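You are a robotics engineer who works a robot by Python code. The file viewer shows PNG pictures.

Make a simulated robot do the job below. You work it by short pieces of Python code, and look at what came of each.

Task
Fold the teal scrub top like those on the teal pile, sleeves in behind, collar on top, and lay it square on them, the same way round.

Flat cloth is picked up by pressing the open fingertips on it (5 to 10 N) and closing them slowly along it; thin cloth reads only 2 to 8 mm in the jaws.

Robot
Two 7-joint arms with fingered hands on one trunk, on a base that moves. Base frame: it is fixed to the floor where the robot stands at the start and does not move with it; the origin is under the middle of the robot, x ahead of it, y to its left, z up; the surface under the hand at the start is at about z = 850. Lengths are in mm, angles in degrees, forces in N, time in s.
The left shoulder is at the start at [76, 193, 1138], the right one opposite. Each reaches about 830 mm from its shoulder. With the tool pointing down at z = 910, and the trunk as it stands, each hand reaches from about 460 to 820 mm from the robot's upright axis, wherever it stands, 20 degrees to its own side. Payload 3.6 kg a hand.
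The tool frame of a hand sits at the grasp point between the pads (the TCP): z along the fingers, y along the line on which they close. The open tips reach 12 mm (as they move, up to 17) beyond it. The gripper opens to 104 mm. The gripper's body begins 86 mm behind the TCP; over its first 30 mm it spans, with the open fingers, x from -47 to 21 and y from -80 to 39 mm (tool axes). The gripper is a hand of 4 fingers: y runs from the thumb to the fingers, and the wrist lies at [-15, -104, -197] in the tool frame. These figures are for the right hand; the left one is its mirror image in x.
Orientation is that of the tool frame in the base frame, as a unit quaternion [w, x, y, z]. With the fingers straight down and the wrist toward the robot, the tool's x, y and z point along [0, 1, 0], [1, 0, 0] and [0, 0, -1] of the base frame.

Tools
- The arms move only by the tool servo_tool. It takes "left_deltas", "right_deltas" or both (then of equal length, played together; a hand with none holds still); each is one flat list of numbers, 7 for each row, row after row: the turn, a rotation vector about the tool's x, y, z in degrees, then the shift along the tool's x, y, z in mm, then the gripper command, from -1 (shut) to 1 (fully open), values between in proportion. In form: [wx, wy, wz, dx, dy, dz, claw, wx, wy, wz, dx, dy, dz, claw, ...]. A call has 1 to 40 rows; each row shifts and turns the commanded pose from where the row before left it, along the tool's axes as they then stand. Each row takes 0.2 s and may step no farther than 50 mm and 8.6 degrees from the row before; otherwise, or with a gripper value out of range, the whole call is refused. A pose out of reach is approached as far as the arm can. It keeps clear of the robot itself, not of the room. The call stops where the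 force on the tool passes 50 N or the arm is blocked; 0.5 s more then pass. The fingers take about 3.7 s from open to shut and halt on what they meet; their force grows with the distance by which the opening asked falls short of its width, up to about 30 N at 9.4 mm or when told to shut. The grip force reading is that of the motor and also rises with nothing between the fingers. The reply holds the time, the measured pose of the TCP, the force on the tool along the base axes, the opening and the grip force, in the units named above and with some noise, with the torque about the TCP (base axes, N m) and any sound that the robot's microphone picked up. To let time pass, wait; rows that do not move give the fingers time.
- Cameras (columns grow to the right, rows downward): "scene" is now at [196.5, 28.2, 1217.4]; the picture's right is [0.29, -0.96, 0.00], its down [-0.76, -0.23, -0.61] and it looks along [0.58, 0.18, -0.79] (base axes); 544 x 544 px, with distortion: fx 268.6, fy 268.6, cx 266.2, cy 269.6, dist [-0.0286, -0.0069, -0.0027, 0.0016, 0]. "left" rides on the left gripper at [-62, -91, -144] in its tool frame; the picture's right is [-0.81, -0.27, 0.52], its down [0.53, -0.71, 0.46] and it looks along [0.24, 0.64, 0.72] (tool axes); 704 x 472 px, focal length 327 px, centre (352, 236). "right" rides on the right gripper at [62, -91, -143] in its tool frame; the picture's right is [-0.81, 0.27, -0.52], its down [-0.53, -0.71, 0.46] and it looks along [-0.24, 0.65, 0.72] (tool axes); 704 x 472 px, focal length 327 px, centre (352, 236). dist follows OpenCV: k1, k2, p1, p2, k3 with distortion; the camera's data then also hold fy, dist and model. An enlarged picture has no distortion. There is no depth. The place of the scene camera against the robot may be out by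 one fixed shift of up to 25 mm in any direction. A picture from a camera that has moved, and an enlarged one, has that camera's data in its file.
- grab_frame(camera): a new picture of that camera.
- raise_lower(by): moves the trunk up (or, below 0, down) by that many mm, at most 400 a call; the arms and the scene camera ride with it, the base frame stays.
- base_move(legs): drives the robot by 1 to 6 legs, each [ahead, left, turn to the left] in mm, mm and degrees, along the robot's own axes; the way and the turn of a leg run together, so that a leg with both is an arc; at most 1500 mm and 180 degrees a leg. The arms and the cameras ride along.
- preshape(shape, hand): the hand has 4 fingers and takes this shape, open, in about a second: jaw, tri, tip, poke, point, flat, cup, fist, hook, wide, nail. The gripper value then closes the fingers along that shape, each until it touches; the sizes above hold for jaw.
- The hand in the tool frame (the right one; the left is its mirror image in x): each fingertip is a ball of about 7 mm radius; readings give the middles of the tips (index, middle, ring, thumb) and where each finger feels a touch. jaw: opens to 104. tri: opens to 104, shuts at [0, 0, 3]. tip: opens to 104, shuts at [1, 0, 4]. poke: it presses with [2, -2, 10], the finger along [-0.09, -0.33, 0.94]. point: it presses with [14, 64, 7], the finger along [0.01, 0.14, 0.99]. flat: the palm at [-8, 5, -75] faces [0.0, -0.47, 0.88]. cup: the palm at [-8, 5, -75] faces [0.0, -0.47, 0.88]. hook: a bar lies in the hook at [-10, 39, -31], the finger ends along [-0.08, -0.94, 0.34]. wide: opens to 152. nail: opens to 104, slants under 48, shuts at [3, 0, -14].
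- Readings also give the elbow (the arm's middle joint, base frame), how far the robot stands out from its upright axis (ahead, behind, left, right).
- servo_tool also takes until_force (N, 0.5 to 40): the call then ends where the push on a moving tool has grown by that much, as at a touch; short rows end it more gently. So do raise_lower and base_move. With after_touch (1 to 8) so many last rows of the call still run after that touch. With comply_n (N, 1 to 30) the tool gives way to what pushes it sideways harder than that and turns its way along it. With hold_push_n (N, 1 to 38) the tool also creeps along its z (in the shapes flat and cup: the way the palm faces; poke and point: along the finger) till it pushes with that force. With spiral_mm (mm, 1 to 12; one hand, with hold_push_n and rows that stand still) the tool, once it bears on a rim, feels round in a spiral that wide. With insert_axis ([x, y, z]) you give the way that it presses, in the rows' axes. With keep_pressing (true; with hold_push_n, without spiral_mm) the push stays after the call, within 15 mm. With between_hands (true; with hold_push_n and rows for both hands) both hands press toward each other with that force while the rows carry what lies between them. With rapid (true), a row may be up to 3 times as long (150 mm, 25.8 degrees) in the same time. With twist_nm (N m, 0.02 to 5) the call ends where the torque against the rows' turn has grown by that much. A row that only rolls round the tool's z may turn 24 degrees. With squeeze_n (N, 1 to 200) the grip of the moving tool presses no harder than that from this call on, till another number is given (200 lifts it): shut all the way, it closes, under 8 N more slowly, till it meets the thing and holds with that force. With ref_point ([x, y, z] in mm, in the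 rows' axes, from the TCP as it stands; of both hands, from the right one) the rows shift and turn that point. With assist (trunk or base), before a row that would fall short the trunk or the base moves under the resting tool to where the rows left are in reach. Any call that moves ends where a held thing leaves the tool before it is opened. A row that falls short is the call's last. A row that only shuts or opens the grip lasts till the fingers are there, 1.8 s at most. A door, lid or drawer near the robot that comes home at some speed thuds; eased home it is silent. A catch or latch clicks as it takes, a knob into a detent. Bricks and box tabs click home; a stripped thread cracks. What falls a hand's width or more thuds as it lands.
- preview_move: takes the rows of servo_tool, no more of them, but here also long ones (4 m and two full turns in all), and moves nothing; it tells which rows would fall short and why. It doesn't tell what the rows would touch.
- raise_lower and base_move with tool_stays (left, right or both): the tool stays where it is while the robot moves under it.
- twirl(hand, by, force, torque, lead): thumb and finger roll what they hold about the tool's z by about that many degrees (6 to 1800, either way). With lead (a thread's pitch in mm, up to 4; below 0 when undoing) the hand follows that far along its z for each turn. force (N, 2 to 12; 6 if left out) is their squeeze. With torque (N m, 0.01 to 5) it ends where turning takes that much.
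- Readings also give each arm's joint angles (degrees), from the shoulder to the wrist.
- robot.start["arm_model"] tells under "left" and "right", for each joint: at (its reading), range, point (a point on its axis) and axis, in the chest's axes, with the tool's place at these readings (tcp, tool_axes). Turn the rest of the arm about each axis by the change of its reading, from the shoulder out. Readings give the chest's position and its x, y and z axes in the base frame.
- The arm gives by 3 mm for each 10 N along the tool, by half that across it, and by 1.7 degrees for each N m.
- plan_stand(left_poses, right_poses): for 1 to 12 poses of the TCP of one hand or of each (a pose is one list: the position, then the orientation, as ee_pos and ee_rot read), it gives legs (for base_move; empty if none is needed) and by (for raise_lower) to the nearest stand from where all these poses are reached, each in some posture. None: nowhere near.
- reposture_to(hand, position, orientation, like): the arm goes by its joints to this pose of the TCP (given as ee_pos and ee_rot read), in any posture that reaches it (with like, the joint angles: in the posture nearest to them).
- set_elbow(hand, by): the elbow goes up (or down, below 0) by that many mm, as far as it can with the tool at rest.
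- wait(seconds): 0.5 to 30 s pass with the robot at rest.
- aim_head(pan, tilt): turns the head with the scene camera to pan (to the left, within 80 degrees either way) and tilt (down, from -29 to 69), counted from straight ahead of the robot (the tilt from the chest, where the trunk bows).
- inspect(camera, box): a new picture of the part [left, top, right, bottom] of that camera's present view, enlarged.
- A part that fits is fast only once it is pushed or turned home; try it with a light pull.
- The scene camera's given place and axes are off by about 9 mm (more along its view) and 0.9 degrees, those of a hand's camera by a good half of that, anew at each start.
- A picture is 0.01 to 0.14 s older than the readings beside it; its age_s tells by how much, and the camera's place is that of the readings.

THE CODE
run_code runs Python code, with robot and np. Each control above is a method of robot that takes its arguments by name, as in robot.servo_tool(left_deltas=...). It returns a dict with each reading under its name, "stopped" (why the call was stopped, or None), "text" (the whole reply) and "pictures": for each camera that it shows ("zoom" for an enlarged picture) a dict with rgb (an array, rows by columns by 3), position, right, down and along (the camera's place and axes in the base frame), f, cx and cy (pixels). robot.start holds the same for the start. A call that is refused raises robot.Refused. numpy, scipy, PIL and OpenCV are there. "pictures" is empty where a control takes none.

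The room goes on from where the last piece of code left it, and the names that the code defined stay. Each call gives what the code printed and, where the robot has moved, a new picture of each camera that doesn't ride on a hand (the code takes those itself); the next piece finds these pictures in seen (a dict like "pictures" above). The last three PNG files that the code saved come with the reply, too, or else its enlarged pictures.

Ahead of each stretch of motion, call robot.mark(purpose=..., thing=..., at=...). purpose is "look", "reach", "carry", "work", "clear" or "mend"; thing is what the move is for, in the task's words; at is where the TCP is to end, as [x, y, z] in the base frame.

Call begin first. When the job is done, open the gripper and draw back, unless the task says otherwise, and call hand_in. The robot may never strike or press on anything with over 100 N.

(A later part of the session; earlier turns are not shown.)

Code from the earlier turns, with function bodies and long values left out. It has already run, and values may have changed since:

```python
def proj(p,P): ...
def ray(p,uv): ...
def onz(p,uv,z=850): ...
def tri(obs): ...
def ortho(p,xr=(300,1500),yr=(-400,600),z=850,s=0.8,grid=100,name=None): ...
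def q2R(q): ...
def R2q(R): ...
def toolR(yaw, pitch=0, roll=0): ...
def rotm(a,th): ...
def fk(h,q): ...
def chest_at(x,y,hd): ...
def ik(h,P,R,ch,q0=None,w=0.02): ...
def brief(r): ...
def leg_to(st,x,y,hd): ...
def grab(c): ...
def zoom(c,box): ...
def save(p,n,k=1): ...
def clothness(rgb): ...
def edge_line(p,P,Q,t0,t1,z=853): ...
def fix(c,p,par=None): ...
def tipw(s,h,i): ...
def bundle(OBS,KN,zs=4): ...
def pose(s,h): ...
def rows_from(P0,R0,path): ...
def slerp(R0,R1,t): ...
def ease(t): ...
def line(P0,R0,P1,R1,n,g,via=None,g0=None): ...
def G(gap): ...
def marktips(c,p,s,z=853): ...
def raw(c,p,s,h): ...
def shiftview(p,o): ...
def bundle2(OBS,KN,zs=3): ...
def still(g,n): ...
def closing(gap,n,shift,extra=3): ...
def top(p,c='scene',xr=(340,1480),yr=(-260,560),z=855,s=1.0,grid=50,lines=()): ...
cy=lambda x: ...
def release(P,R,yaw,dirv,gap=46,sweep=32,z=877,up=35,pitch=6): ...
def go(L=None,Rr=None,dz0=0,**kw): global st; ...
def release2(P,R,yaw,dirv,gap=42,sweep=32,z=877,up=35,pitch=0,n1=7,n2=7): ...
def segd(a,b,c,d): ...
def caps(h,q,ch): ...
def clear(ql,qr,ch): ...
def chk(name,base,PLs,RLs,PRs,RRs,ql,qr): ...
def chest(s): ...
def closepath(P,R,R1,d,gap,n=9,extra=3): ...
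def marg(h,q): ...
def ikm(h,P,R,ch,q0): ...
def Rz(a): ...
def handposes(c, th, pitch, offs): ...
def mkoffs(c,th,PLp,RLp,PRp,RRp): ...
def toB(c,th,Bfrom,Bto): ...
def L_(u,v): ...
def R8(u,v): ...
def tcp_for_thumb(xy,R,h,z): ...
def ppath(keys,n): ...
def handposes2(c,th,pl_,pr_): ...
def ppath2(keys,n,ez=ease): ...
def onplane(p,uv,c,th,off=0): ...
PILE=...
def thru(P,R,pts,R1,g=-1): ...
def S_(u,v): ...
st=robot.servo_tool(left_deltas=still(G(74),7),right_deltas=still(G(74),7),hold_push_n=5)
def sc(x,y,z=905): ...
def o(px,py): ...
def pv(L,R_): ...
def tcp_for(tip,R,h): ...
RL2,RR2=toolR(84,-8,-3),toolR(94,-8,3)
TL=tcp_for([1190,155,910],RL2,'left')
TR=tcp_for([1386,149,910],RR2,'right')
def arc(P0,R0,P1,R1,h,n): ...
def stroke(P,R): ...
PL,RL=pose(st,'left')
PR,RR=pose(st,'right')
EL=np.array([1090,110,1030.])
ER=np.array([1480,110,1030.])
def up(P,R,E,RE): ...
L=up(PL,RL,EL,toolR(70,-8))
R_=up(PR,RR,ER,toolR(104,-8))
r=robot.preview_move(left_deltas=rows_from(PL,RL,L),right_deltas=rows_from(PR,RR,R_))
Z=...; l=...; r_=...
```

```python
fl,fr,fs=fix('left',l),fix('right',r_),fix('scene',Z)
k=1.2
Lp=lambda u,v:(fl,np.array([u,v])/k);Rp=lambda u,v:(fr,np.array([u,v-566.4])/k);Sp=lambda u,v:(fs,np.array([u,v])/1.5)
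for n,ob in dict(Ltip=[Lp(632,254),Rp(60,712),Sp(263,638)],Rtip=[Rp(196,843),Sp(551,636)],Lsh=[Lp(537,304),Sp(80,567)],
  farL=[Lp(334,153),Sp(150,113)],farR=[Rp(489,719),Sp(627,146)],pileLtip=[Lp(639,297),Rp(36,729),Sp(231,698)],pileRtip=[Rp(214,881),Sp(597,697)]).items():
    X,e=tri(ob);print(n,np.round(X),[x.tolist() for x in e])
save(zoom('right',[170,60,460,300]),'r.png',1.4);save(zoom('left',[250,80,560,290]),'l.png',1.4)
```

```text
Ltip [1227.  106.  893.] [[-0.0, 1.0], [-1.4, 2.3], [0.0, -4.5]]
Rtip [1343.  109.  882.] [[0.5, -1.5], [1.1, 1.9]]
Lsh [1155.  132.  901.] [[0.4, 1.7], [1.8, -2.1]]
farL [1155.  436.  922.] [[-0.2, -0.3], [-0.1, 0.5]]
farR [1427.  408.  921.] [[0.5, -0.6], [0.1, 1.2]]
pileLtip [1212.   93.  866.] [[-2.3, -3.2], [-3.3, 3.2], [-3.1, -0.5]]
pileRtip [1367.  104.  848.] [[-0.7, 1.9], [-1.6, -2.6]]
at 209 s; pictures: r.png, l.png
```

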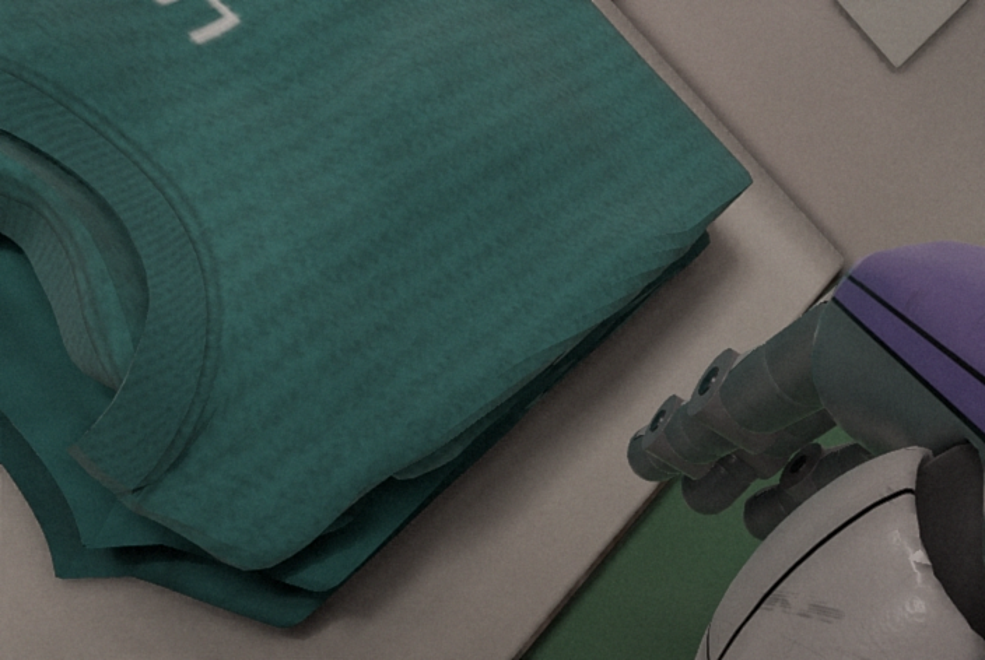

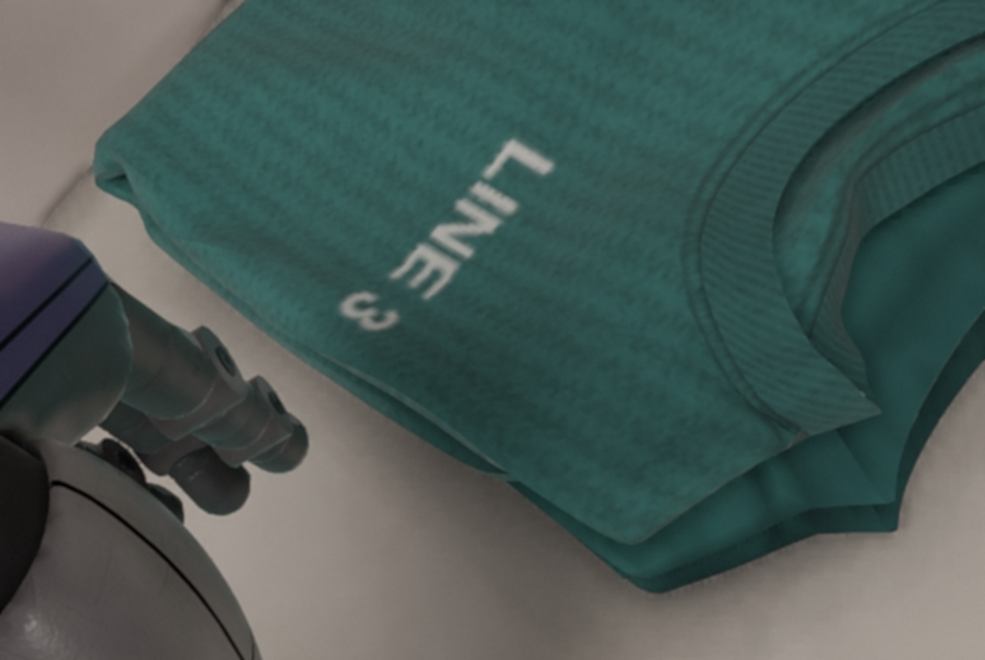

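Request:
hand_in()

```text
Handed in.
```

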